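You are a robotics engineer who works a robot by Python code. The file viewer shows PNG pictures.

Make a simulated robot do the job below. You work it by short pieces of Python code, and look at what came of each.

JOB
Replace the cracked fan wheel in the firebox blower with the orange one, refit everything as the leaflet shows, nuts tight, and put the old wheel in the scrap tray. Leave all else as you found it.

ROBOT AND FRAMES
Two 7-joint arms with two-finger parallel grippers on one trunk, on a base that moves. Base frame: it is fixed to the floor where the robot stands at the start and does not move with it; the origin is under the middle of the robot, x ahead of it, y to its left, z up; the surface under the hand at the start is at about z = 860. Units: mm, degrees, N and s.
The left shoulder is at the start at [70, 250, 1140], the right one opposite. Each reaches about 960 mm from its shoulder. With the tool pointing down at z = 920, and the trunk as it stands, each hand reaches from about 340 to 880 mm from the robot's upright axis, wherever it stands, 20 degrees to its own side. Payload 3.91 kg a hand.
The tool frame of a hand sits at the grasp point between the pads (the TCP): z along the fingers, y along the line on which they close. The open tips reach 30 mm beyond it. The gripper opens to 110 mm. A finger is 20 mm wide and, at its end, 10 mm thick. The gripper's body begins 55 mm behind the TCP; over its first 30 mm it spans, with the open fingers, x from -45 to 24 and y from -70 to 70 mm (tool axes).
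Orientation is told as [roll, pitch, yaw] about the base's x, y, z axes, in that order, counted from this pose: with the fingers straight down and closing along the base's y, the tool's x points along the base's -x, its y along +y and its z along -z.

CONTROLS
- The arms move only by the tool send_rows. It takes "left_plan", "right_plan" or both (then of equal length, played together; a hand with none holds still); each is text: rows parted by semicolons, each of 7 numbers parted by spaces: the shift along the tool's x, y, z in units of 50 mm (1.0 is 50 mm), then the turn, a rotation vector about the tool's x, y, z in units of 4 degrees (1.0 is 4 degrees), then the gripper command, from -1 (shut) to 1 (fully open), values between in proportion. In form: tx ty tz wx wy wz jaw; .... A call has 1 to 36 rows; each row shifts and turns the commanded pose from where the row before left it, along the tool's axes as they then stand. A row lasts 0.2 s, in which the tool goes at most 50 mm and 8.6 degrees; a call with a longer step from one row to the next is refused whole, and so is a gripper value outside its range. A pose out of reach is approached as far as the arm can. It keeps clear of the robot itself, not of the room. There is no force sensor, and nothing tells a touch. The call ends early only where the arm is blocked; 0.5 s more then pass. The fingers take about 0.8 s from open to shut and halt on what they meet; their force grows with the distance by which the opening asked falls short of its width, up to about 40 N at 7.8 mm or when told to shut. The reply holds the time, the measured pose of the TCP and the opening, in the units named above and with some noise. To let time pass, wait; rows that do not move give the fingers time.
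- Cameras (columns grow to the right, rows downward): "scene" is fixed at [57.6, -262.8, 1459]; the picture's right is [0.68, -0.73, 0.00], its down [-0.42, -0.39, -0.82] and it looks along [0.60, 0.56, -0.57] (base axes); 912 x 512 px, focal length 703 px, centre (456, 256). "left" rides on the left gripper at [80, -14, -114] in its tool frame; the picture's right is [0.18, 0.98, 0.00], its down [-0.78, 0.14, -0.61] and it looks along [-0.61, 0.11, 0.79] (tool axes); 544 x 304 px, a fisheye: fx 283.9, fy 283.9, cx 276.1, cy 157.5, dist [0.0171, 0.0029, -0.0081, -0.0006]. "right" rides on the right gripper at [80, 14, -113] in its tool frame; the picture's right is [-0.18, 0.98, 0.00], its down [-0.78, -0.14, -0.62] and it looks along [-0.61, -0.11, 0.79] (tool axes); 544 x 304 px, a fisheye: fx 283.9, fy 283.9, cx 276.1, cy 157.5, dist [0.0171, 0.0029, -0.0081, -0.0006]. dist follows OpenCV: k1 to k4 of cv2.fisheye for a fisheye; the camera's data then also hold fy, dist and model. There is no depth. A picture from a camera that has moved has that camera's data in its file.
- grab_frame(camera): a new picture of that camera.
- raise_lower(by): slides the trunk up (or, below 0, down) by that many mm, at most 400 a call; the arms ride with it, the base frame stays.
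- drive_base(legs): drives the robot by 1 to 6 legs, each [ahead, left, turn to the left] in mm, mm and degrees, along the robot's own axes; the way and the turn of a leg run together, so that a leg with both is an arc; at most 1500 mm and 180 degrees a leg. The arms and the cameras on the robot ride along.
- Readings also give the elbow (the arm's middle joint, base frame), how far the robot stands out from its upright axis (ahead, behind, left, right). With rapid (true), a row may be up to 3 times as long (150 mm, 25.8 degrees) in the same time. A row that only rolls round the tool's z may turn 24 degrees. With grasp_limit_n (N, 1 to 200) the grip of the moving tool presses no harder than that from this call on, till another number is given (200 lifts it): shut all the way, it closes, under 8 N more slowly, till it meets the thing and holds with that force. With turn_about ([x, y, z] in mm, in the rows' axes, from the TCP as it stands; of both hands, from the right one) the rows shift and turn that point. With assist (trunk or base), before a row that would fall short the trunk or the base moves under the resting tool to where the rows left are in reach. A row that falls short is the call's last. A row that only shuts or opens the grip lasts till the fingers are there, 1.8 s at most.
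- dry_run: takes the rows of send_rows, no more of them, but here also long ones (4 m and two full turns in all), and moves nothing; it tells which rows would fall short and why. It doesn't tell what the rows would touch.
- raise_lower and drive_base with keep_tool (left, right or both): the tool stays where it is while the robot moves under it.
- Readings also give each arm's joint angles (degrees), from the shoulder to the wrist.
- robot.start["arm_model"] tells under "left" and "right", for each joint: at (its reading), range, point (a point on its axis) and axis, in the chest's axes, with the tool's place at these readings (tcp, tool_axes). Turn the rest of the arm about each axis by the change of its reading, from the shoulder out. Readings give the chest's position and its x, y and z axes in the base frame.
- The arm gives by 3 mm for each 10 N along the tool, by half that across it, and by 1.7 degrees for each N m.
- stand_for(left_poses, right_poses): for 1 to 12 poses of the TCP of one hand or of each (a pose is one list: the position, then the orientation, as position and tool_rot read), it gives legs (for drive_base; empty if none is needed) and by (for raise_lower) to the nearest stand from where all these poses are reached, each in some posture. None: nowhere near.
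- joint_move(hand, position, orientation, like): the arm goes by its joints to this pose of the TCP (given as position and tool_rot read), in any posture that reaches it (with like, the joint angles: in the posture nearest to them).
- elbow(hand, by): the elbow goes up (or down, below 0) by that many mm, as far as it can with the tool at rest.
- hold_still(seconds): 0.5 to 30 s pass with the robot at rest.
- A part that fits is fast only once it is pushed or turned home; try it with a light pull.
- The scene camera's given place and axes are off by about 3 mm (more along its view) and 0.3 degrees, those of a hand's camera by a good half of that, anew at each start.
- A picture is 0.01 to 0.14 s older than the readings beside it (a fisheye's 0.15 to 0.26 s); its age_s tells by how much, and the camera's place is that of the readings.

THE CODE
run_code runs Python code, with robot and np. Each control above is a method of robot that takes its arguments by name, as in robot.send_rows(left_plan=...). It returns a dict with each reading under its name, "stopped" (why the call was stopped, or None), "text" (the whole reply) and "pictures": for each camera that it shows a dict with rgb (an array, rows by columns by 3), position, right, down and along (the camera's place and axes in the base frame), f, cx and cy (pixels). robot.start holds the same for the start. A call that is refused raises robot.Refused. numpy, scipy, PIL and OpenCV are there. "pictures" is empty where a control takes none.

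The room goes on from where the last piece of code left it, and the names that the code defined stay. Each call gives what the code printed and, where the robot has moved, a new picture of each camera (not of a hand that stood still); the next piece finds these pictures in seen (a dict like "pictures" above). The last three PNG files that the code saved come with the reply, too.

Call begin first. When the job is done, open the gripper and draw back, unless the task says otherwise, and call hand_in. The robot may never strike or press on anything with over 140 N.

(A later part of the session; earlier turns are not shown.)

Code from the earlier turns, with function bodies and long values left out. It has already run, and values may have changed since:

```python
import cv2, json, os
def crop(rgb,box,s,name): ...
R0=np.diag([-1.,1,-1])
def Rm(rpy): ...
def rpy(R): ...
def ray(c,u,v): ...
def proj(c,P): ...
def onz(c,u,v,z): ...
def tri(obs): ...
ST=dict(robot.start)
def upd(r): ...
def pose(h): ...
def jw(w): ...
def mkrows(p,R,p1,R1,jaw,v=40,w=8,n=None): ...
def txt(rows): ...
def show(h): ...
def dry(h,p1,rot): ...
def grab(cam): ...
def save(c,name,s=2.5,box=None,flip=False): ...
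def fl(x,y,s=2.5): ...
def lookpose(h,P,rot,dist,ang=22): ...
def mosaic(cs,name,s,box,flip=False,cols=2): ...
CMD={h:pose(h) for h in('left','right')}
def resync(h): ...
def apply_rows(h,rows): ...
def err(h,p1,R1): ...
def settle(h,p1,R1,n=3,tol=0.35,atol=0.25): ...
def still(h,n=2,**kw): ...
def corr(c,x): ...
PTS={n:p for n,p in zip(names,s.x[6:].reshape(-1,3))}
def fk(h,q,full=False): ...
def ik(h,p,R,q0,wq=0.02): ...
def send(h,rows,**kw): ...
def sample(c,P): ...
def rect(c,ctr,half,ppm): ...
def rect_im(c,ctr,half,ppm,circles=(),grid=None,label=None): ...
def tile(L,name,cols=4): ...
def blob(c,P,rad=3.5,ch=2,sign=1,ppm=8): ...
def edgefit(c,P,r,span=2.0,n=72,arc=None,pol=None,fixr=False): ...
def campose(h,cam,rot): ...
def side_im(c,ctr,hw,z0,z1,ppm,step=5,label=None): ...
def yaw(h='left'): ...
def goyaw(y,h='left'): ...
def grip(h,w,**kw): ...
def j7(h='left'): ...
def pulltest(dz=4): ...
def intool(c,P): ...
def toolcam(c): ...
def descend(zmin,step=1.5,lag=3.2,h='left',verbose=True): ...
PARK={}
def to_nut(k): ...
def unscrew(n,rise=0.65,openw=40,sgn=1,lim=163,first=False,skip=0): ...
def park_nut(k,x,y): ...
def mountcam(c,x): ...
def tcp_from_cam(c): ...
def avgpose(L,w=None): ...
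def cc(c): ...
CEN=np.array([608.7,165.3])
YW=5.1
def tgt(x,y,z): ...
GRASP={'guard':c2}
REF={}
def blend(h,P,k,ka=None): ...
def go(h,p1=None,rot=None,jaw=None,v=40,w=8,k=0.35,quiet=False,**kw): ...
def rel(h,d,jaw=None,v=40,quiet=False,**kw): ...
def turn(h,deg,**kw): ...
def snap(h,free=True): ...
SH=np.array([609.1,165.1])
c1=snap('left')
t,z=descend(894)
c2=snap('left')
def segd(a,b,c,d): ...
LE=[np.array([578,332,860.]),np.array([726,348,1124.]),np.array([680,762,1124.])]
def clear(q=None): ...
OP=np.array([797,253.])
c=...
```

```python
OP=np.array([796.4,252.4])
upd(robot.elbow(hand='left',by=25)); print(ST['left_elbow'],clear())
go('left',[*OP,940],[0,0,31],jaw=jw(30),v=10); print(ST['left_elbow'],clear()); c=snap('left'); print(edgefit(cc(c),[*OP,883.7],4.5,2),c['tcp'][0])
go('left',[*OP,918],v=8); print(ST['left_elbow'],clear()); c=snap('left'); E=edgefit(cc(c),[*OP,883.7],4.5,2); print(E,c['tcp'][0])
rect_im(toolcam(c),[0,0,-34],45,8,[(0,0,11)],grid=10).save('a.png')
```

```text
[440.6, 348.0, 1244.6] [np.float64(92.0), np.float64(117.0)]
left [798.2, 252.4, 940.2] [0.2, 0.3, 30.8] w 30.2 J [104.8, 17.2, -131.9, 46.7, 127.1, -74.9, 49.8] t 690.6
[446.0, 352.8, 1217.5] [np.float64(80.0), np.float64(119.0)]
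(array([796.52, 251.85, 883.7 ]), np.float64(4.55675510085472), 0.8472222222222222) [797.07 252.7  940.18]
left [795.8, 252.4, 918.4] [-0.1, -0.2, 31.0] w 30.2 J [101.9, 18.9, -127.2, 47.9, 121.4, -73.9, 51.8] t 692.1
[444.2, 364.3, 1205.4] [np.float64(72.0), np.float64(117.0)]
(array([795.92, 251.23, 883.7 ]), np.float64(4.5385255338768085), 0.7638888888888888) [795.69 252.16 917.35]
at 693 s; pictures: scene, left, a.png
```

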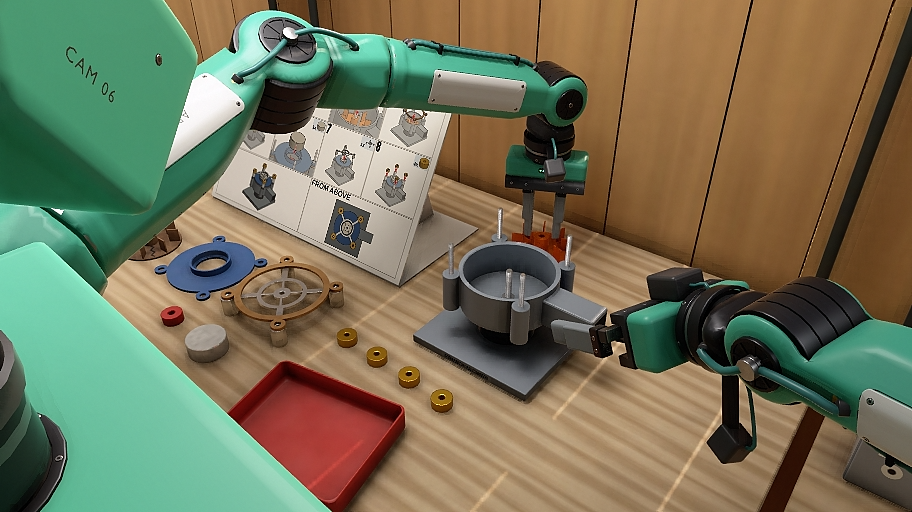

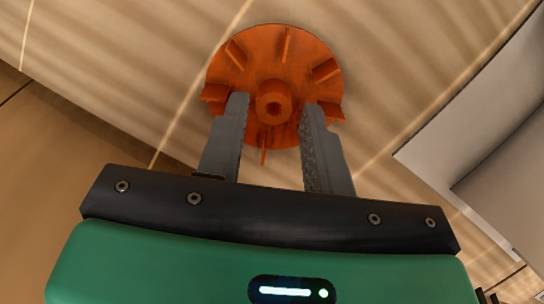

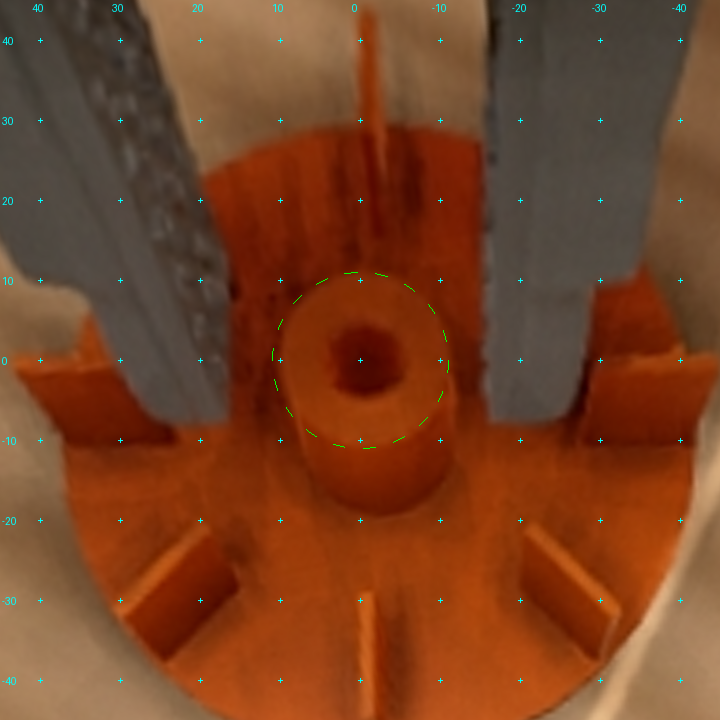

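```python
d=CMD['left'][1]@np.array([0,-0.6,0]); rel('left',[d[0],d[1],902-CMD['left'][0][2]],v=4); print(clear())
grip('left',0); still('left'); show('left'); GRASP['new']=snap('left',False)
rel('left',[0,0,20],v=5); rel('left',[0,0,155],v=20); c1=snap('left')
go('left',[700,200,1078],[0,0,18],v=25); go('left',[*SH,1078],[0,0,YW],v=25); print(ST['left_elbow']); c2=snap('left'); r2=snap('right')
for c in (GRASP['old'],REF['old'][0],c1,c2): print(edgefit(toolcam(c),[0,0,-18.3],4.6,1.5), edgefit(toolcam(c),[0,0,-39.5],45.3,2,arc=(130,230),fixr=True))
tile([rect_im(toolcam(c),[0,0,-18.3],50,7,[(0,0,11),(0,0,4.6)],grid=10) for c in (REF['old'][0],c2)],'a.png'); side_im(cc(r2),[*SH,0],70,990,1070,7).save('b.png')
```

```text
left [795.6, 252.3, 902.5] [-0.1, -0.2, 31.1] w 30.2 J [99.2, 19.4, -123.5, 47.4, 117.6, -74.2, 52.6] t 693.8
[np.float64(68.0), np.float64(121.0)]
left [795.8, 252.3, 902.4] [-0.1, -0.1, 31.1] w 20.7 J [99.2, 19.3, -123.5, 47.2, 117.7, -74.3, 52.5] t 694.8
left [796.1, 251.0, 924.3] [-0.1, -0.1, 31.1] w 20.7 J [100.6, 19.6, -122.6, 47.6, 117.4, -76.1, 52.7] t 696.5
left [794.5, 253.4, 1078.1] [-0.1, -0.1, 31.1] w 20.7 J [110.6, 18.5, -119.0, 43.1, 119.0, -89.7, 50.6] t 699.1
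left [698.1, 199.3, 1077.0] [0.0, 0.1, 18.0] w 20.7 J [118.6, 27.2, -118.9, 74.2, 118.3, -83.5, 56.8] t 701.3
left [606.7, 164.4, 1079.0] [0.0, -0.2, 4.9] w 20.7 J [123.2, 32.1, -117.0, 94.1, 117.0, -80.9, 58.1] t 702.5
[367.7, 446.6, 1318.5]
(array([ -0.97,  -0.4 , -18.3 ]), np.float64(3.741944084648074), 0.5416666666666666) (array([ -0.98,  -0.53, -39.5 ]), 45.3, 0.6527777777777778)
(array([ -0.82,  -0.87, -18.3 ]), np.float64(4.3120587076949315), 0.6388888888888888) (array([ -0.35,  -0.23, -39.5 ]), 45.3, 1.0)
(array([ -0.06,  -0.26, -18.3 ]), np.float64(4.401640520983285), 0.9722222222222222) (array([ -0.4 ,  -0.46, -39.5 ]), 45.3, 0.9583333333333334)
(array([  0.73,  -0.33, -18.3 ]), np.float64(5.310576730164813), 0.8888888888888888) (array([ -0.46,  -0.46, -39.5 ]), 45.3, 0.9444444444444444)
at 703 s; pictures: scene, left, a.png, b.png
```

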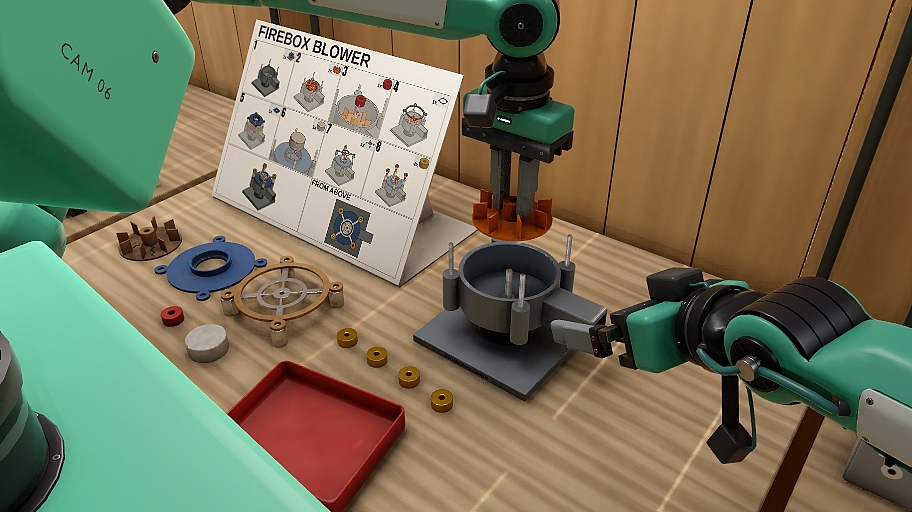

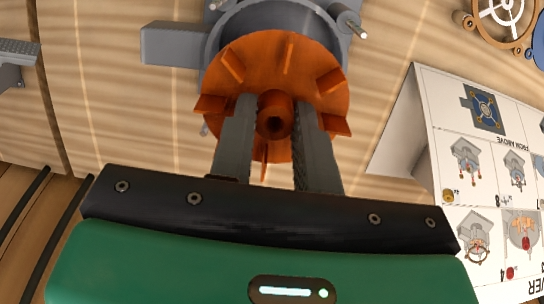

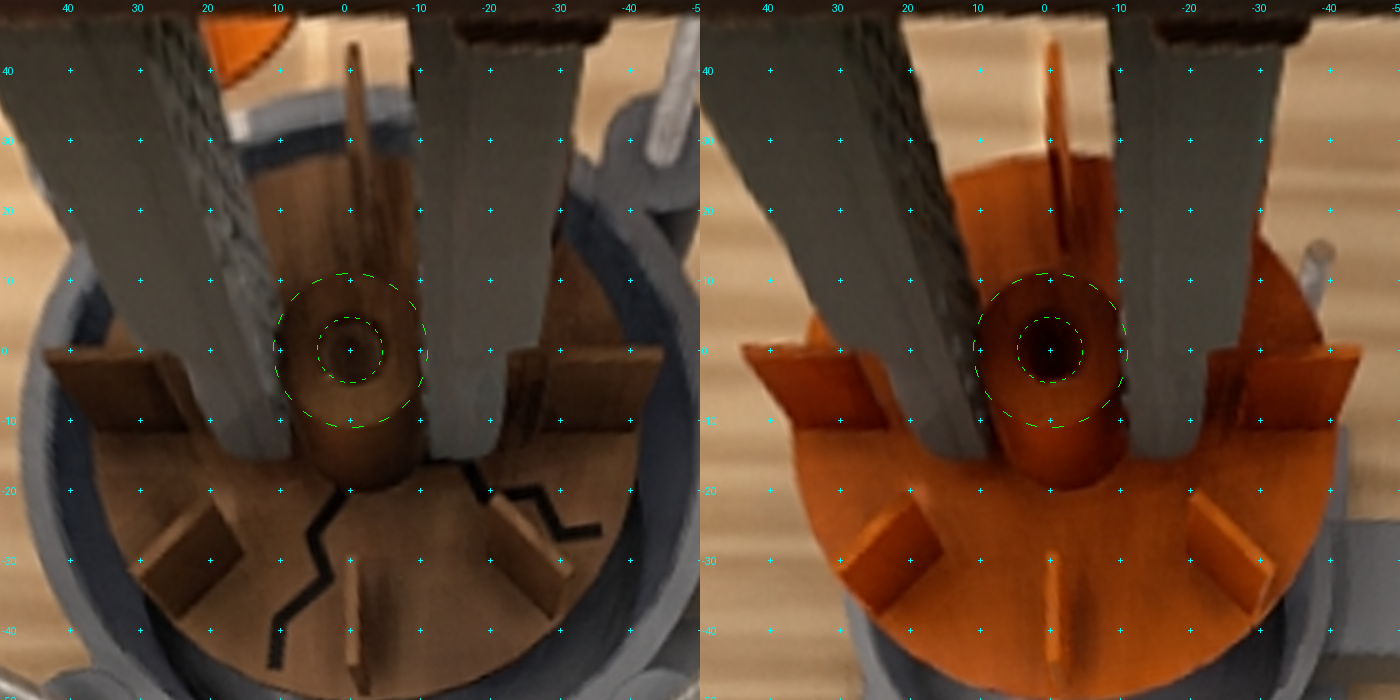

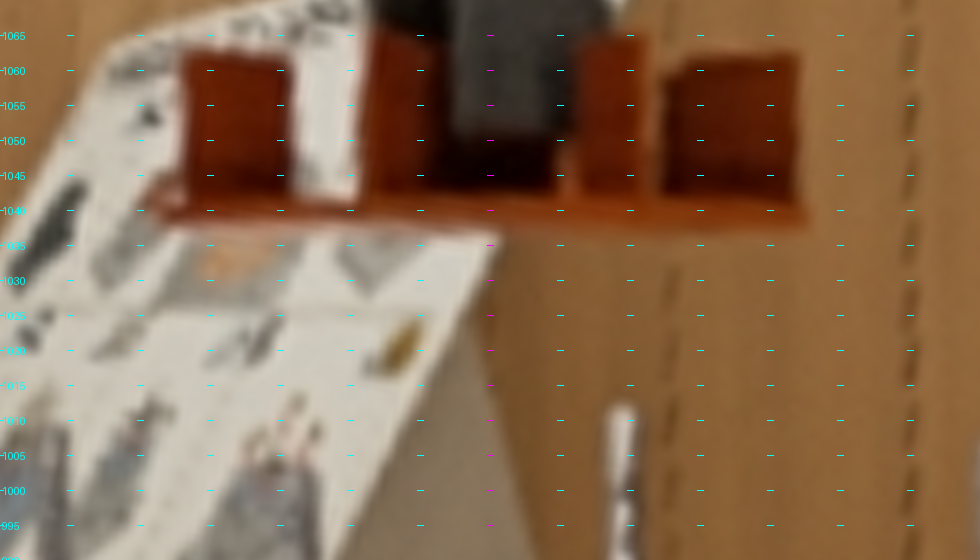

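```python
def gradim(a):
    a=cv2.GaussianBlur(a.astype(np.float32),(0,0),3)
    return np.concatenate([cv2.Sobel(a,cv2.CV_32F,1,0),cv2.Sobel(a,cv2.CV_32F,0,1)],2)
def match(kref,k,P,half=10,srch=4,ppm=8):
    "shift (x,y) at which the patch round P of the reference view appears in view k"
    T=gradim(rect(kref,P,half,ppm)); I=gradim(rect(k,P,half+srch,ppm))
    num=sum(cv2.matchTemplate(I[...,i].copy(),T[...,i].copy(),cv2.TM_CCORR) for i in range(6))
    den=np.sqrt(cv2.matchTemplate((I**2).sum(2),np.ones(T.shape[:2],np.float32),cv2.TM_CCORR)*(T**2).sum())
    S=num/den; i,j=np.unravel_index(S.argmax(),S.shape)
    return np.array([-(i/ppm-srch),-(j/ppm-srch)]),float(S.max())
def offs(ref,c,feats):
    "how far the TCP of view c stands from that of the reference view, by the pictures"
    out=[]
    for P,half in feats:
        d,q=match(cc(ref),cc(c),P,half); e=c['tcp'][0][:2]-d-ref['tcp'][0][:2]; out.append(e); print('  feat',np.round(P),'TCP off',e,'q %.2f'%q)
    return np.array(out)
TIPS=[(PTS['A'],5),(PTS['B'],5)]
def boss(z): return [(np.r_[PTS[k][:2],z],11) for k in 'AB']
upd(robot.elbow(hand='left',by=-90)); print(ST['left_elbow'])
ref=REF['old'][0]; print(ref['tcp'][0],GRASP['old']['tcp'][0])
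go('left',[*SH,1050],v=10); snap('left'); go('left',[*SH,1025],v=8); snap('left'); go('left',[*SH,1009.3],v=5); c=snap('left'); print(c['tcp'][0])
e=offs(ref,c,TIPS+boss(964.5)[1:]); e2=offs(GRASP['old'],c,TIPS)
tile([rect_im(cc(k),[*SH,1007.7],70,6,[(*PTS[n][:2],2.5) for n in 'ABCD'],grid=10) for k in (ref,c)],'a.png')
```

```text
[394.4, 468.9, 1230.6]
[ 609.34  166.12 1008.4 ] [609.27 165.59 965.32]
left [609.5, 165.2, 1049.4] [-0.1, -0.2, 5.1] w 20.7 J [104.9, 36.1, -94.8, 94.7, 102.0, -92.8, 63.6] t 706.1
left [609.7, 164.4, 1025.8] [-0.1, -0.2, 5.1] w 20.7 J [102.8, 36.4, -95.4, 95.7, 100.2, -91.0, 64.0] t 707.8
left [608.8, 165.7, 1010.1] [-0.1, -0.2, 5.1] w 20.7 J [101.5, 36.6, -95.8, 96.2, 98.9, -89.9, 64.1] t 709.3
[ 609.28  165.32 1009.68]
  feat [ 564.  111. 1008.] TCP off [ 0.81 -0.17] q 0.94
  feat [ 555.  210. 1008.] TCP off [0.81 0.2 ] q 0.91
  feat [555. 210. 964.] TCP off [0.81 0.08] q 0.95
  feat [ 564.  111. 1008.] TCP off [-0.12  0.48] q 0.80
  feat [ 555.  210. 1008.] TCP off [4.01 0.86] q 0.20
at 710 s; pictures: scene, left, a.png
```

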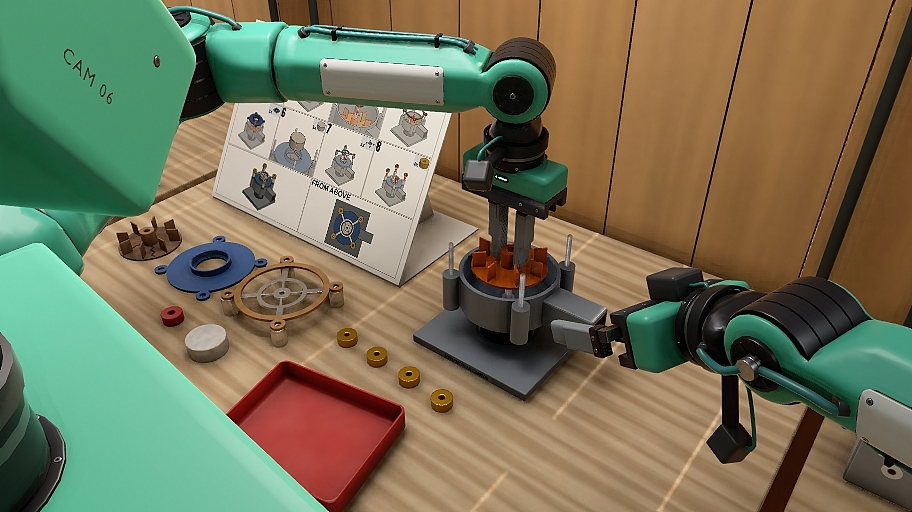

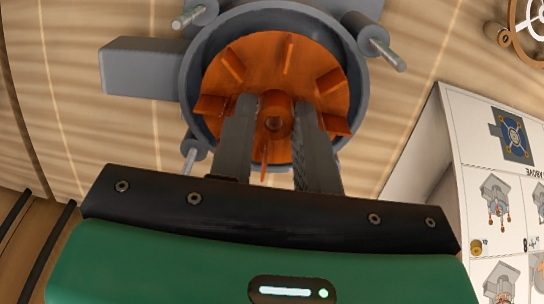

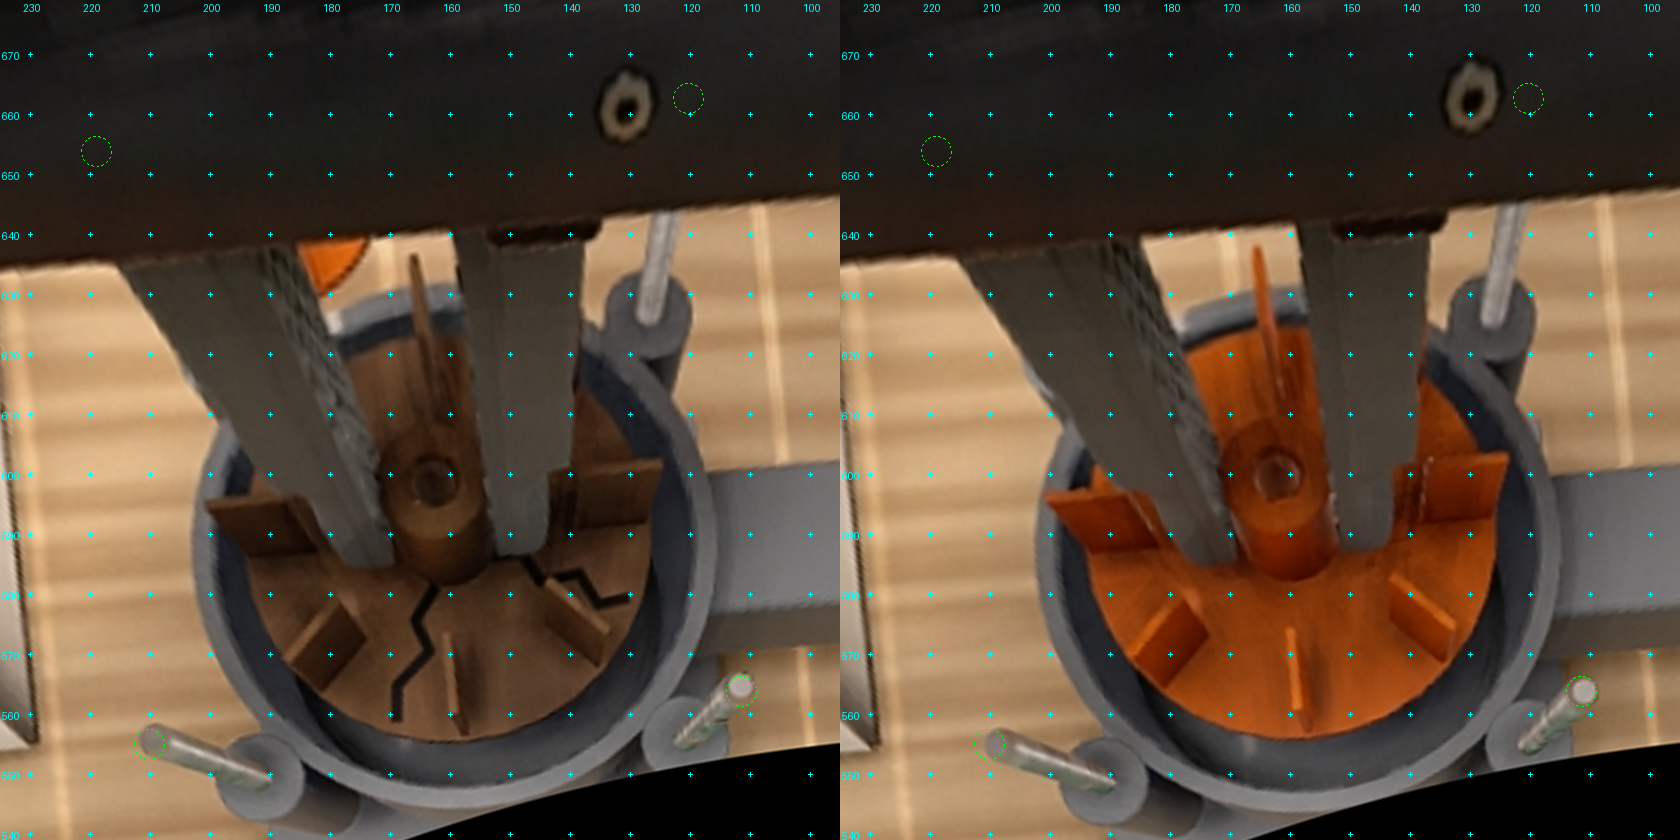

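```python
rel('left',[-0.4,0,0])
t,z=descend(992,step=2,lag=3); show('left')
if not t:
    rel('left',[0,0,-21],v=3); t,z=descend(957); show('left')
c=snap('left',False)
tile([rect_im(toolcam(k),[0,0,-18.3],50,7,[(0,0,11),(0,0,4.6)],grid=10) for k in (GRASP['old'],c)],'a.png')
```

```text
left [608.8, 165.7, 1010.3] [-0.1, -0.2, 5.1] w 20.7 J [101.5, 36.7, -95.8, 96.1, 99.0, -89.9, 64.1] t 710.1
no touch [[1009.5, 1010.3], [1007.5, 1007.1], [1005.5, 1005.4], [1003.5, 1003.5], [1001.5, 1001.6], [999.5, 998.3], [997.5, 997.9], [995.5, 995.4], [993.5, 994.3]]
left [609.1, 165.9, 994.3] [0.1, 0.3, 5.2] w 20.7 J [100.0, 36.6, -96.2, 96.1, 98.0, -89.1, 64.1] t 716.7
left [608.6, 166.3, 973.2] [0.2, 0.2, 5.2] w 20.7 J [98.3, 36.7, -96.8, 96.6, 96.3, -87.5, 64.5] t 718.4
touch [[972.5, 973.2], [971.0, 972.5], [969.5, 969.9], [968.0, 969.0], [966.5, 966.4], [965.0, 965.8], [963.5, 965.7], [962.0, 965.7], [960.5, 965.7]]
left [607.9, 166.1, 965.7] [0.1, 0.1, 5.1] w 20.7 J [97.5, 36.7, -97.0, 96.7, 95.5, -86.9, 64.6] t 724.4
at 725 s; pictures: scene, left, a.png
```

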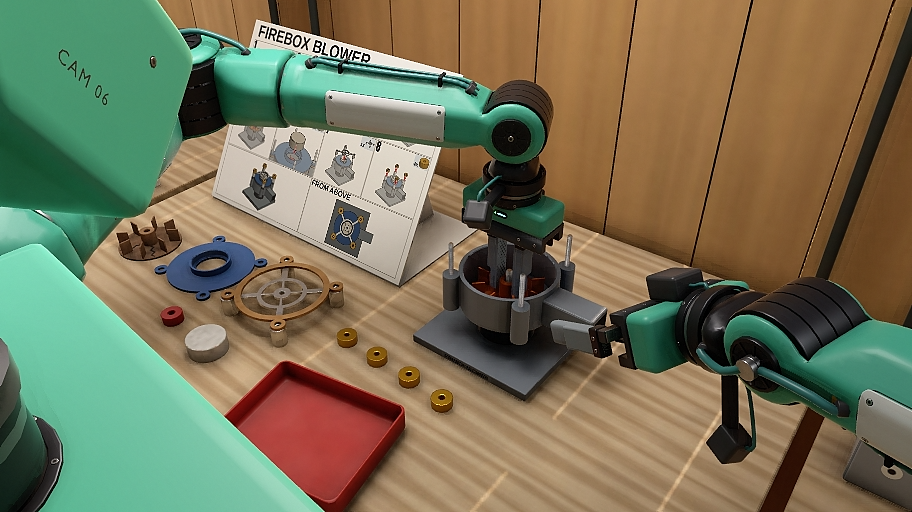

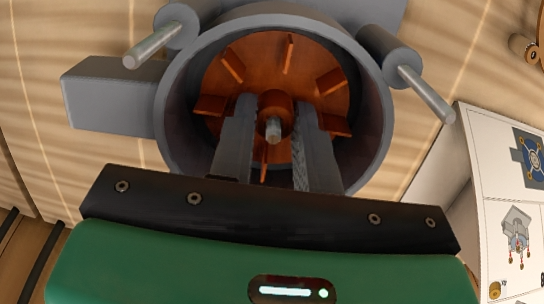

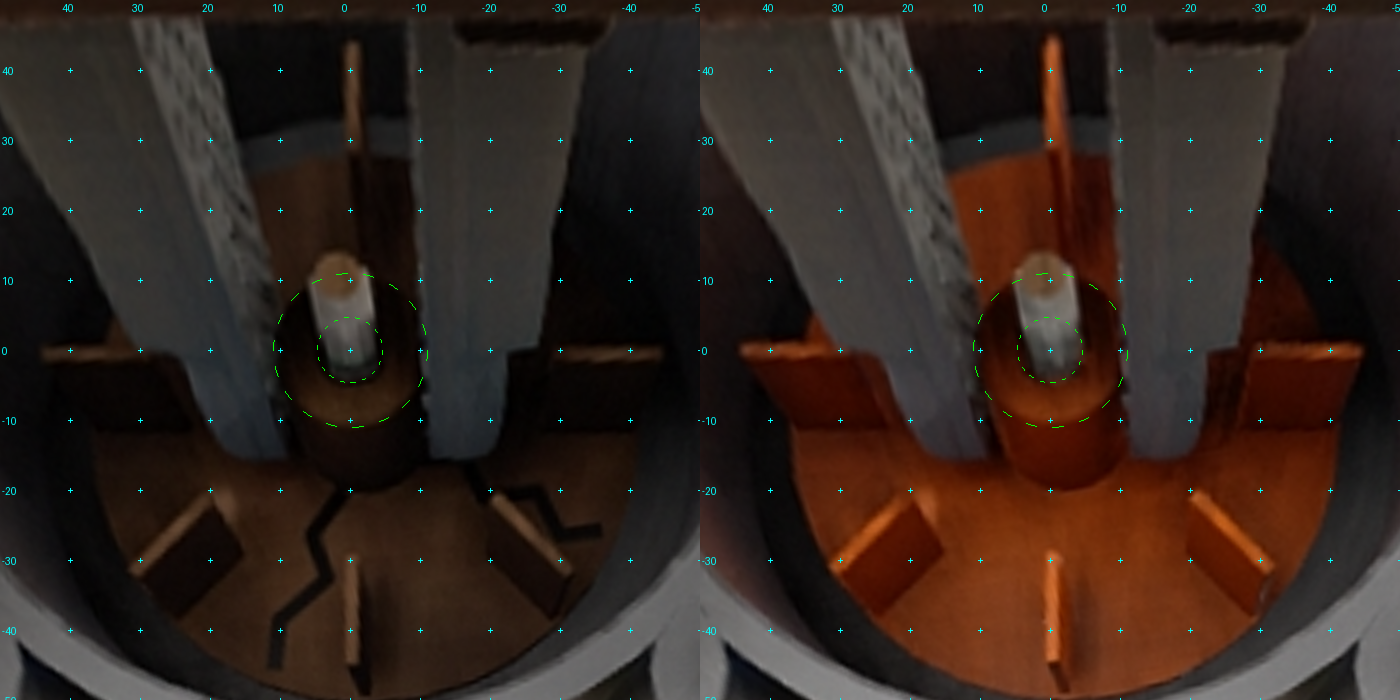

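```python
rel('left',[0,0,4]); grip('left',30); still('left'); rel('left',[0,0,25],v=5); cW=snap('left')
def fetch_round(P,ztop,r,zg,openw,rot=[0,0,0],limit=200,via=None):
    p=CMD['left'][0]
    if p[2]<1065: go('left',[p[0],p[1],1072],v=25,quiet=True)
    go('left',[480,(P[1]+200)/2,1072],rot,jaw=jw(openw),quiet=True)
    go('left',[P[0],P[1],1020],quiet=True); P=np.array([P[0],P[1],ztop])
    for z in (zg+40,zg+20):
        go('left',[P[0],P[1],z],v=25,quiet=True); c=snap('left'); E=edgefit(cc(c),P,r,2.2,arc=(-105,105),fixr=True); print(' seen',E,c['tcp'][0])
        if E[2]>0.6: P=(P+E[0])/2 if z==zg+20 else E[0]
    go('left',[P[0],P[1],zg],v=6,quiet=True); c=snap('left')
    E=edgefit(toolcam(c),[0,0,ztop-zg],r,2.2,arc=(-75,75),fixr=True); print(' in tool',E,c['tcp'][0])
    if E[2]>0.6 and np.hypot(*E[0][:2])>0.5:
        d=CMD['left'][1]@R0@np.r_[E[0][:2],0]; rel('left',[d[0],d[1],0],quiet=True)
    grip('left',0,grasp_limit_n=limit); still('left'); show('left')
    rel('left',[0,0,25],v=8,quiet=True); c=snap('left')
    E=edgefit(toolcam(c),[0,0,ztop-zg],r,2.2,arc=(-75,75),fixr=True); print(' held',E)
    return c,E[0]
c,H=fetch_round(PARK['red'],874,13.4,892.5,44)
tile([rect_im(cc(cW),[*SH,946],55,5,[(*SH,11)],grid=10),rect_im(toolcam(c),[0,0,-18.5],30,9,[(0,0,13.4),(0,0,4.6)],grid=10)],'a.png')
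```

```text
left [608.0, 166.1, 965.7] [0.2, 0.3, 5.1] w 20.7 J [97.5, 36.7, -96.9, 96.7, 95.6, -87.1, 64.6] t 725.4
left [608.9, 165.8, 989.4] [0.2, 0.3, 5.1] w 29.9 J [99.9, 36.7, -96.6, 96.4, 97.7, -88.6, 64.3] t 727.8
 seen (array([332.01, 505.59, 874.  ]), 13.4, 0.8611111111111112) [329.02 506.83 933.52]
 seen (array([331.65, 505.42, 874.  ]), 13.4, 0.9166666666666666) [331.21 505.19 913.28]
 in tool (array([ -2.21,   1.03, -18.5 ]), 13.4, 1.0) [331.91 504.8  893.76]
left [330.5, 506.1, 893.0] [-0.4, 0.0, 0.1] w 26.9 J [101.5, 105.6, -109.7, 129.1, 82.3, -85.0, 24.4] t 739.9
 held (array([ -0.01,  -0.49, -18.5 ]), 13.4, 0.9166666666666666)
at 742 s; pictures: scene, left, a.png
```

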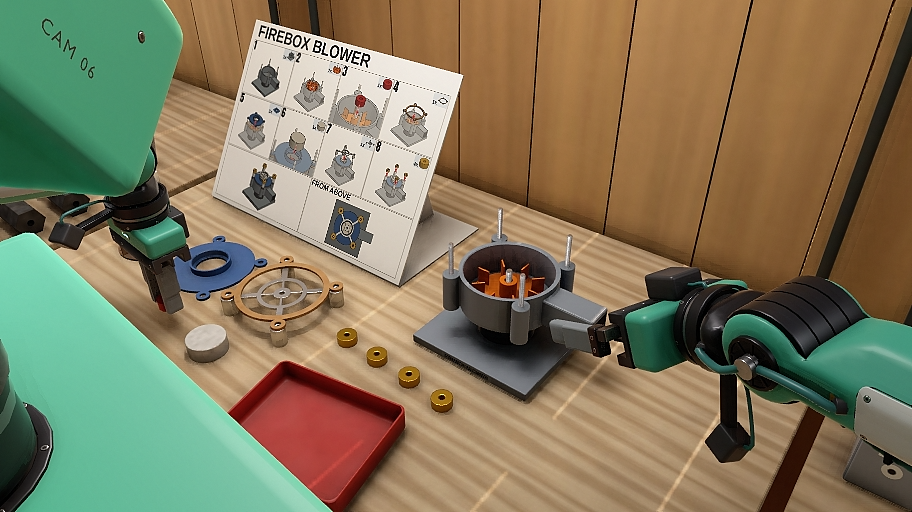

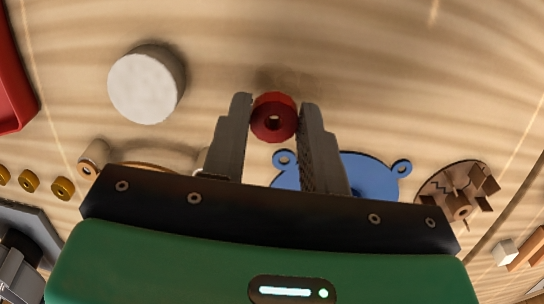

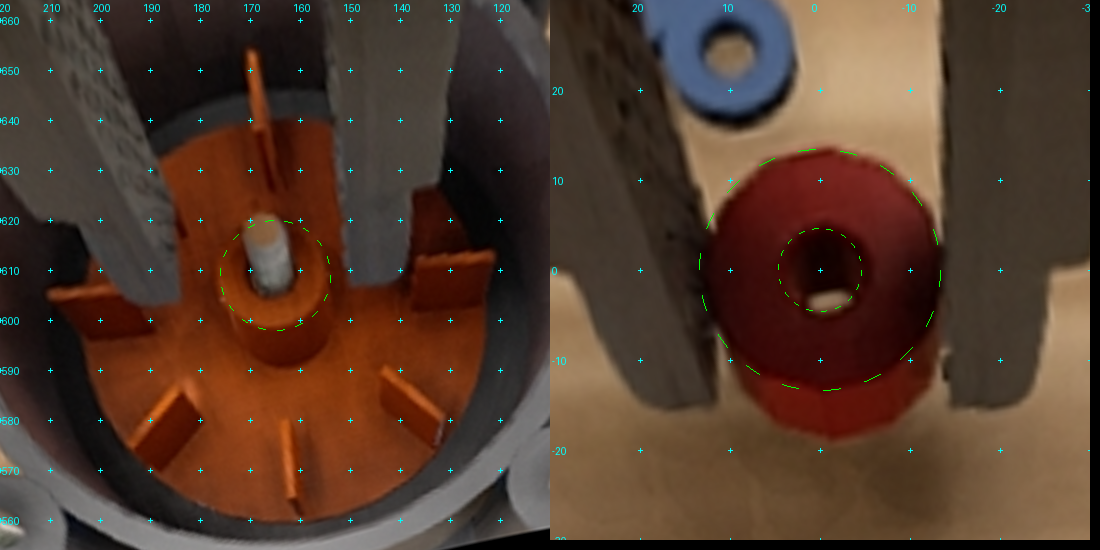

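```python
rel('left',[0,0,60],v=20); go('left',[400,420,1070]); go('left',[520,260,1072]); go('left',[*SH,1060],[0,0,YW]); snap('left'); go('left',[*SH,1030],v=12); snap('left'); go('left',[*SH,1009.3],v=8); c=snap('left')
e=offs(REF['old'][0],c,TIPS+boss(964.5)[1:]); m=np.median(e,0); print(m)
rel('left',[0.3-m[0],-0.2-m[1],0])
turn('left',163-j7()); c1=snap('left'); rel('left',[0,0,-10],v=4)
t,z=descend(975,step=1.5,lag=3); show('left'); c2=snap('left',False); r2=snap('right')
tile([rect_im(cc(k),[*SH,962],30,8,[(*SH,3)],grid=10) for k in (c,c1)]+[rect_im(toolcam(c2),[0,0,-18.5],30,8,[(0,0,13.4),(0,0,4.6)],grid=10)],'a.png')
```

```text
left [331.4, 506.1, 979.4] [-0.4, -0.1, 0.0] w 26.9 J [105.0, 105.1, -96.4, 129.6, 92.3, -98.4, 25.0] t 742.7
left [401.5, 421.5, 1071.9] [-0.2, 0.1, 0.1] w 26.9 J [106.3, 84.9, -86.0, 125.6, 103.3, -105.3, 42.7] t 744.0
left [520.9, 258.0, 1069.7] [-0.1, 0.1, 0.1] w 26.9 J [107.4, 54.1, -92.7, 112.3, 103.7, -96.5, 58.8] t 746.1
left [607.9, 162.4, 1058.5] [-0.1, -0.1, 5.0] w 26.9 J [104.1, 36.1, -93.4, 94.9, 101.5, -93.7, 63.9] t 747.5
left [608.8, 166.1, 1029.6] [0.1, 0.1, 5.1] w 26.9 J [102.7, 36.5, -95.5, 95.6, 100.2, -91.1, 63.8] t 749.6
left [611.9, 166.3, 1009.0] [0.1, 0.2, 5.1] w 26.9 J [100.9, 36.4, -96.1, 95.8, 98.7, -89.6, 63.9] t 751.2
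  feat [ 564.  111. 1008.] TCP off [ 2.24 -1.04] q 0.93
  feat [ 555.  210. 1008.] TCP off [ 1.99 -0.29] q 0.84
  feat [555. 210. 964.] TCP off [ 2.24 -0.41] q 0.90
[ 2.24 -0.41]
left [607.6, 164.7, 1009.2] [0.1, 0.1, 5.1] w 26.9 J [100.9, 36.6, -96.0, 96.4, 98.7, -89.6, 64.3] t 752.2
left [608.0, 165.5, 999.2] [0.2, 0.0, 103.6] w 26.9 J [103.4, 36.4, -101.0, 96.6, 100.4, -85.8, 162.4] t 755.0
touch [[998.7, 999.2], [997.2, 997.9], [995.7, 996.5], [994.2, 995.8], [992.7, 995.8], [991.2, 995.7]]
left [608.0, 165.1, 995.7] [0.1, 0.1, 103.6] w 26.9 J [103.0, 36.5, -101.0, 96.6, 100.0, -85.5, 162.3] t 758.5
at 760 s; pictures: scene, left, a.png
```

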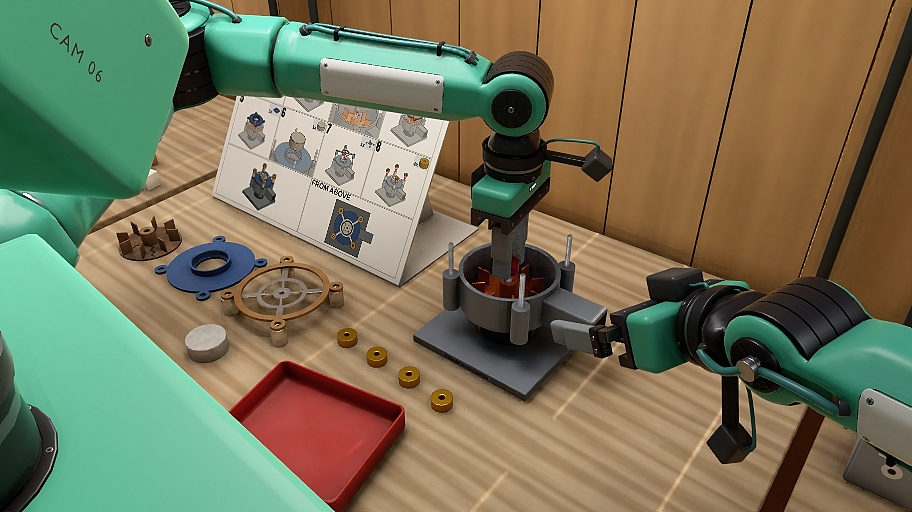

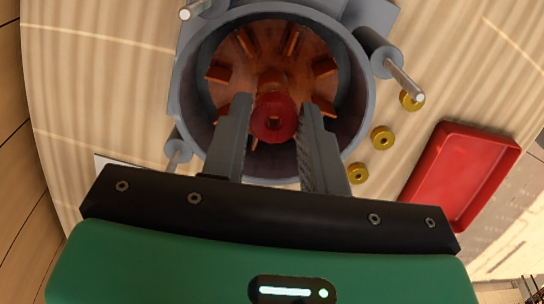

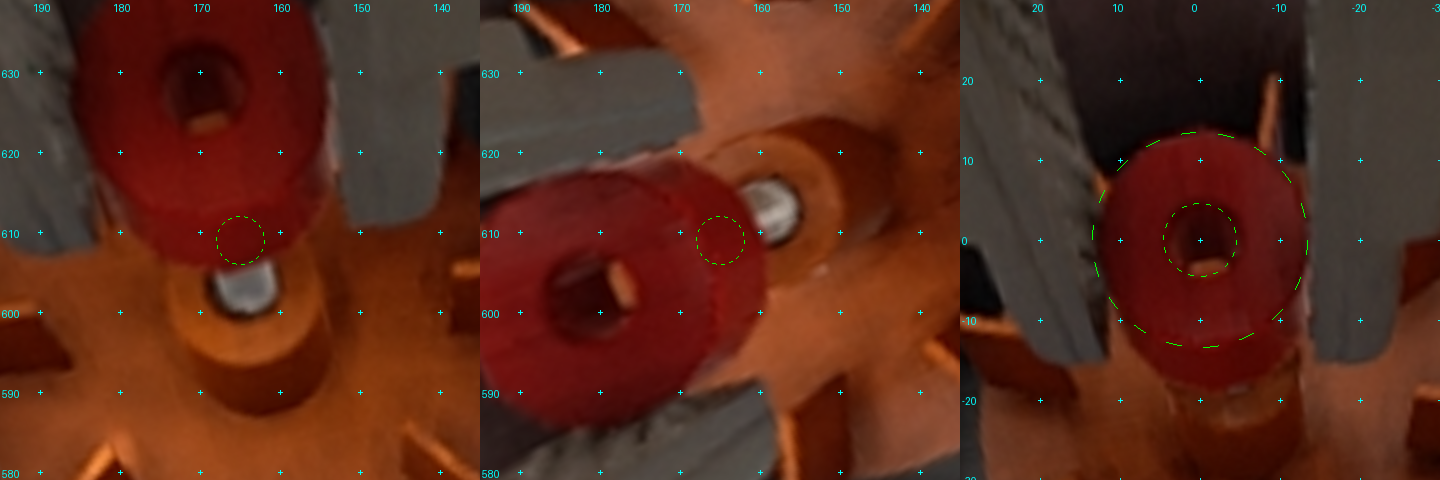

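```python
rel('left',[0,0,16],v=4); c3=snap('left')
for k in (c,c1,c3):
    dz=946.5-k['tcp'][0][2]
    E=edgefit(toolcam(k),[0,0,dz],10.7,2.5,arc=(100,260),fixr=True); E2=edgefit(toolcam(k),[0,0,dz],4.6,2,arc=(110,250),fixr=True)
    print(k['tcp'][0],E,E2, (k['tcp'][1]@R0@np.r_[E[0][:2]-H[:2],0])[:2])
tile([rect_im(toolcam(k),[0,0,946.5-k['tcp'][0][2]],25,10,[(0,-.5,10.7),(0,-.5,4.6)],grid=10) for k in (c,c1,c3,cW)],'a.png')
```

```text
left [608.6, 165.8, 1007.2] [0.2, 0.0, 103.6] w 26.9 J [103.8, 36.4, -100.3, 96.4, 100.8, -86.8, 162.3] t 760.6
[ 611.2   165.95 1008.58] (array([ -1.05,   0.64, -62.08]), 10.7, 0.9444444444444444) (array([  0.1 ,   0.15, -62.08]), 4.6, 0.875) [-1.13  1.03]
[ 608.38  165.26 1008.91] (array([  0.51,  -1.88, -62.41]), 10.7, 0.8472222222222222) (array([  0.81,  -1.87, -62.41]), 4.6, 0.9444444444444444) [1.23 0.84]
[ 608.26  165.67 1007.49] (array([  0.3 ,  -1.25, -60.99]), 10.7, 0.8472222222222222) (array([  0.45,  -1.23, -60.99]), 4.6, 0.9722222222222222) [0.67 0.49]
at 761 s; pictures: scene, left, a.png
```

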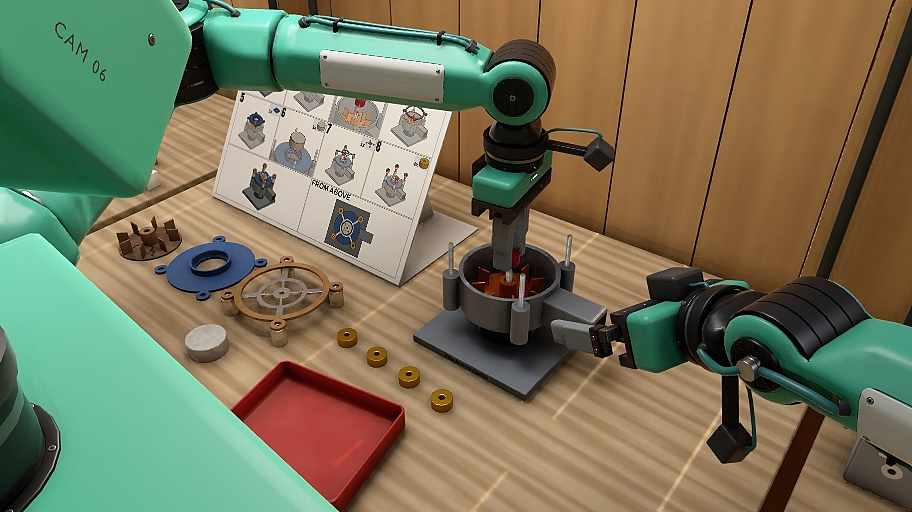

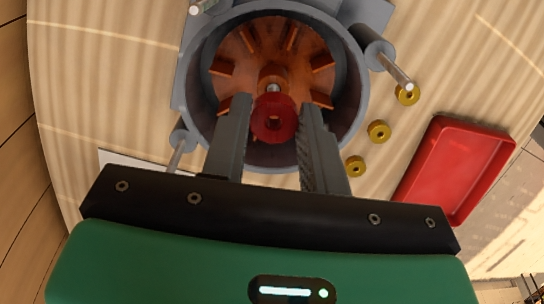

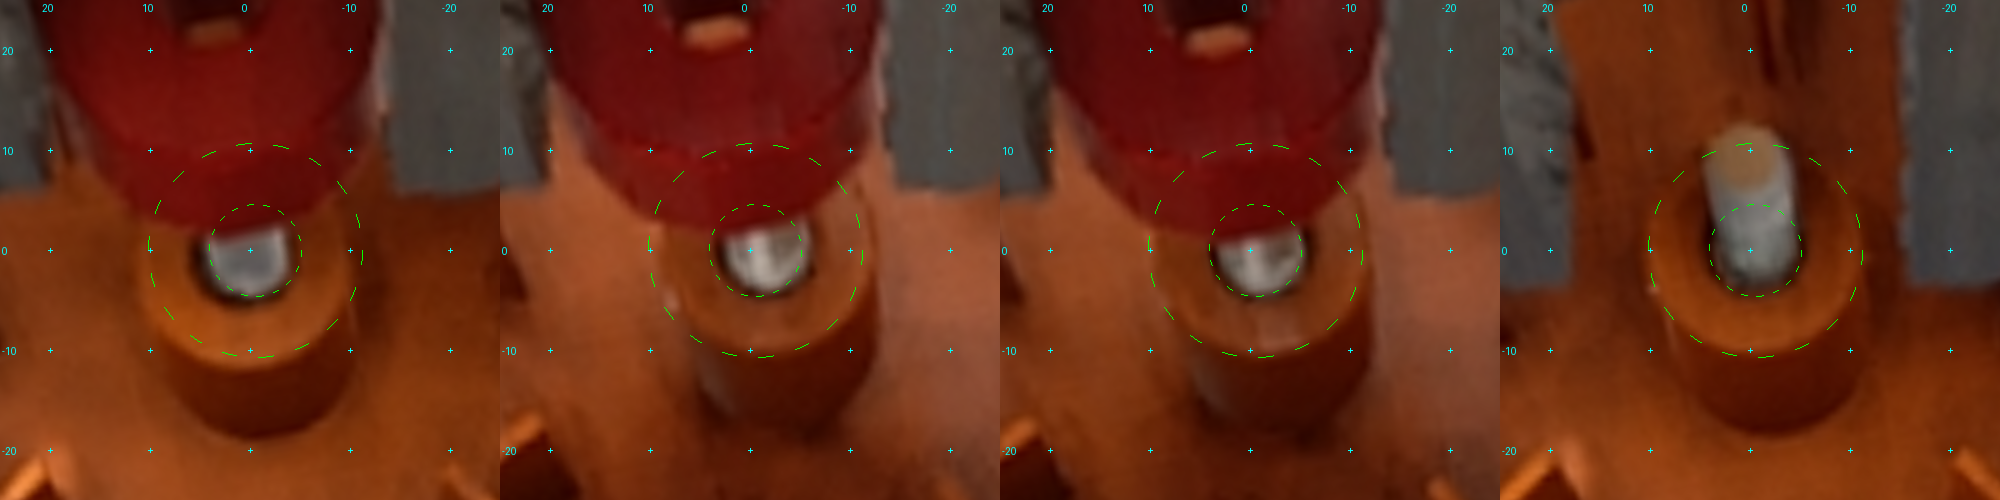

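```python
def huboff():
    k=snap('left'); dz=946.5-k['tcp'][0][2]
    E=edgefit(toolcam(k),[0,0,dz],10.7,2.5,arc=(100,260),fixr=True)
    d=(k['tcp'][1]@R0@np.r_[E[0][:2]-H[:2],0])[:2]; print(' off',d,E[2],k['tcp'][0]); return d
rel('left',[0.7,0.4,-2]); d=huboff()
if np.linalg.norm(d)>0.4: rel('left',[d[0]*.8,d[1]*.8,-1.5]); d=huboff()
rel('left',[0,0,999-CMD['left'][0][2]],v=3)
t,z=descend(975,step=1.5,lag=2.8); show('left')
```

```text
left [607.6, 167.0, 1006.7] [0.2, 0.0, 103.6] w 26.9 J [103.6, 36.3, -100.3, 96.3, 100.7, -86.7, 162.3] t 761.8
 off [0.13 0.46] 0.8611111111111112 [ 608.38  166.39 1006.  ]
left [609.5, 165.9, 1004.6] [0.2, 0.0, 103.6] w 26.9 J [103.6, 36.4, -100.4, 96.3, 100.6, -86.6, 162.2] t 762.7
 off [-0.12 -0.53] 0.9027777777777778 [ 609.61  166.26 1004.29]
left [608.6, 165.7, 1000.3] [0.2, 0.0, 103.6] w 26.9 J [103.1, 36.3, -100.5, 96.3, 100.1, -86.2, 162.4] t 763.9
touch [[999.0, 1000.3], [997.5, 999.0], [996.0, 996.1], [994.5, 994.9], [993.0, 994.7], [991.5, 994.4], [990.0, 993.4], [988.5, 988.6], [987.0, 987.8], [985.5, 986.9], [984.0, 986.9], [982.5, 986.9]]
left [610.1, 163.7, 986.9] [0.1, 0.2, 103.6] w 26.8 J [102.6, 36.2, -101.8, 96.5, 99.6, -84.4, 162.4] t 772.2
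at 772 s; pictures: scene, left
```

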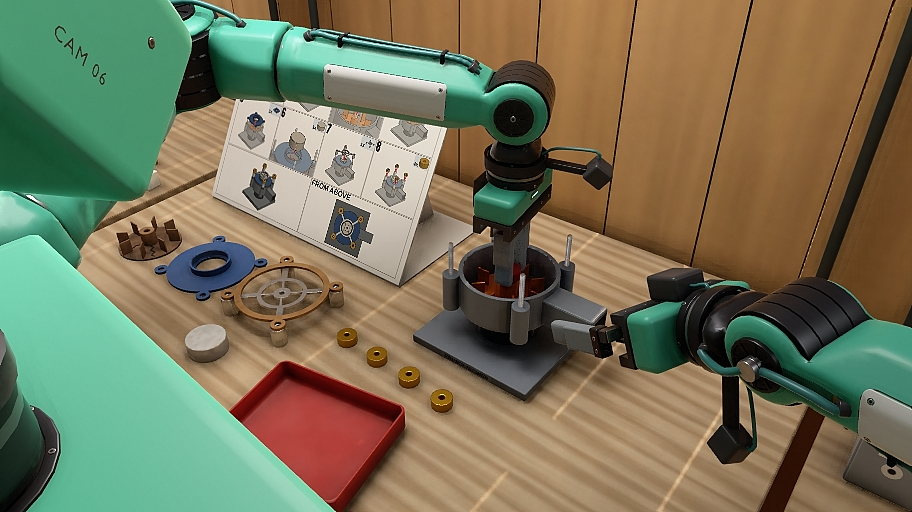

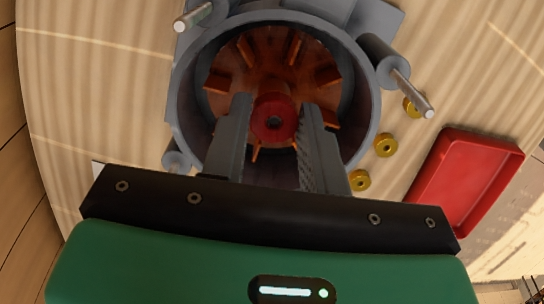

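```python
def lagyaw():
    e,a=err('left',*CMD['left']); return np.degrees(a[2])
def cw_stroke(chunk=66,lim=163,verbose=True):
    log=[]
    while j7()>-lim+6:
        r=turn('left',-min(chunk,j7()+lim))
        log.append((round(j7()),round(lagyaw(),2),ST['left_gripper_width'],ST['left_position'][2]))
        if r.get('stopped'): break
    if verbose: print(log)
    return log
rel('left',[0,0,2]); print(CMD['left'][0],lagyaw())
cw_stroke(); show('left')
z0=CMD['left'][0][2]; dz=ST['left_position'][2]-z0+3.5
print('pull',pulltest(dz)); show('left'); rel('left',[0,0,-dz],v=3); c2=snap('left',False); r2=snap('right')
tile([rect_im(toolcam(c2),[0,0,-18.5],30,8,[(0,0,13.4),(0,0,4.6)],grid=10),side_im(cc(r2),[*CEN,0],40,940,1000,8)],'a.png')
```

```text
left [610.0, 163.7, 986.9] [0.1, 0.2, 103.6] w 26.8 J [102.6, 36.3, -101.7, 96.6, 99.6, -84.4, 162.4] t 772.6
[609.35 166.45 984.5 ] 0.14423443519494308
[(97, np.float64(0.04), 26.8, 985.3), (31, np.float64(0.04), 26.8, 985.6), (-35, np.float64(0.24), 26.8, 984.7), (-101, np.float64(0.14), 26.8, 984.1), (-163, np.float64(0.04), 26.8, 984.9)]
left [610.0, 164.5, 984.9] [0.0, 0.2, 137.4] w 26.8 J [93.8, 37.1, -90.6, 96.9, 93.0, -90.9, -162.8] t 777.7
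pull 0.0
left [610.0, 164.5, 984.9] [0.0, 0.2, 137.3] w 26.8 J [93.8, 37.1, -90.6, 97.0, 93.0, -90.9, -162.9] t 778.8
left [609.9, 164.5, 984.9] [-0.1, 0.2, 137.3] w 26.8 J [93.8, 37.1, -90.6, 96.9, 92.9, -90.9, -162.9] t 779.4
at 780 s; pictures: scene, left, a.png
```

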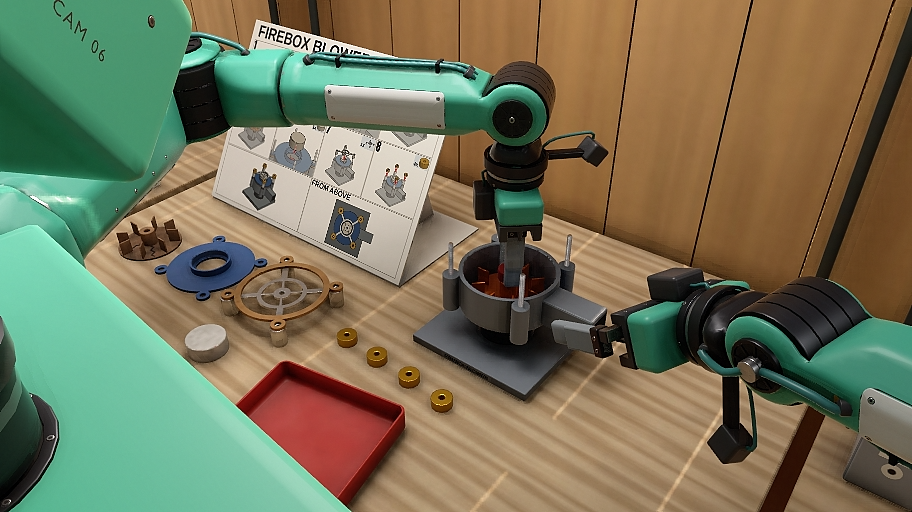

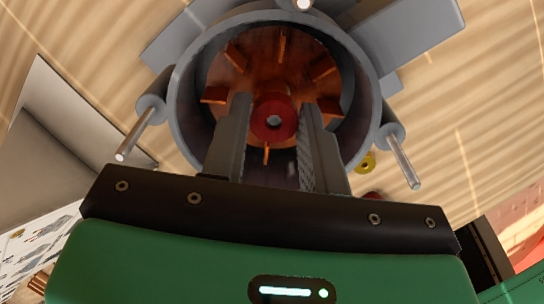

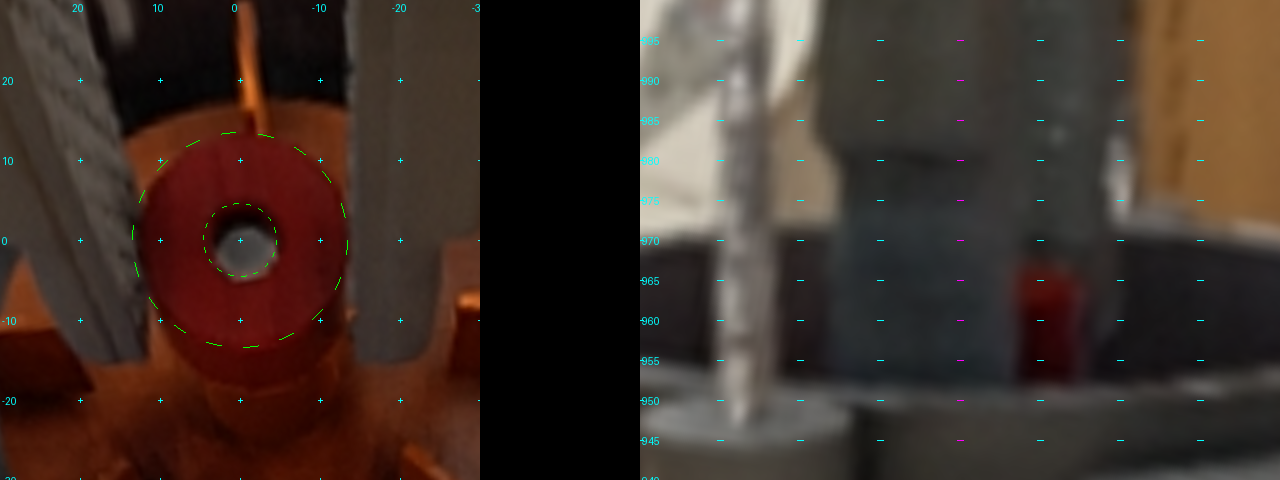

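```python
def cw_stroke(chunk=44,lim=163,verbose=True,thr=0.55):
    log=[]; l0=lagyaw(); w0=ST['left_gripper_width']; tight=False
    while j7()>-lim+6:
        r=turn('left',-min(chunk,j7()+lim))
        l=float(l0-lagyaw()); log.append((round(j7()),round(l,2),ST['left_gripper_width']))
        if r.get('stopped') or l>thr or abs(ST['left_gripper_width']-w0)>0.35: tight=True; break
    if verbose: print(log,ST['left_position'],'TIGHT?' if tight else '')
    return tight
def rewind(openw,dz,zmin):
    grip('left',openw); p=CMD['left'][0]; rel('left',[0,0,max(zmin-p[2],-dz)],quiet=True)
    turn('left',163-j7()); grip('left',0); still('left',1)
def screw(n,openw,dz,zmin):
    for i in range(n):
        rewind(openw,dz,zmin)
        if cw_stroke(): return True
    return False
rel('left',[0,-1.2,0])
print(screw(5,42,1.2,979.5)); show('left'); c2=snap('left',False); r2=snap('right')
tile([rect_im(toolcam(c2),[0,0,-18.5],30,8,[(0,0,13.4),(0,0,4.6)],grid=10),side_im(cc(r2),[*CEN,0],40,940,1000,8)],'a.png')
```

```text
left [609.9, 164.5, 984.9] [-0.1, 0.2, 137.3] w 26.8 J [93.8, 37.1, -90.6, 96.9, 92.9, -91.0, -162.9] t 780.8
[(118, -0.6, 27.0), (75, -0.2, 27.0), (31, -0.2, 27.0), (-13, -0.4, 27.0), (-57, -0.1, 27.0), (-101, -0.5, 27.0), (-145, -0.1, 27.0), (-163, -0.1, 27.0)] [609.2, 164.6, 982.7] 
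[(118, -0.3, 26.3), (74, -0.2, 26.3), (31, -0.4, 26.3), (-13, -0.0, 26.3), (-57, -0.2, 26.3), (-101, 0.0, 26.3), (-145, -0.2, 26.3), (-163, -0.1, 26.3)] [608.4, 166.5, 981.6] 
[(119, -0.1, 26.1), (75, -0.2, 26.1), (31, -0.3, 26.1), (-13, -0.3, 26.1), (-57, -0.2, 26.1), (-101, -0.2, 26.1), (-145, -0.2, 26.0), (-163, -0.4, 26.1)] [608.9, 165.2, 980.1] 
[(119, -0.3, 26.3), (75, -0.4, 26.3), (31, 0.1, 26.3), (-12, 0.8, 26.9)] [609.6, 165.3, 979.8] TIGHT?
True
left [609.6, 165.3, 979.8] [-0.3, 0.1, -72.1] w 26.9 J [89.8, 36.9, -88.5, 96.7, 89.9, -91.5, -12.4] t 829.1
at 830 s; pictures: scene, left, a.png
```

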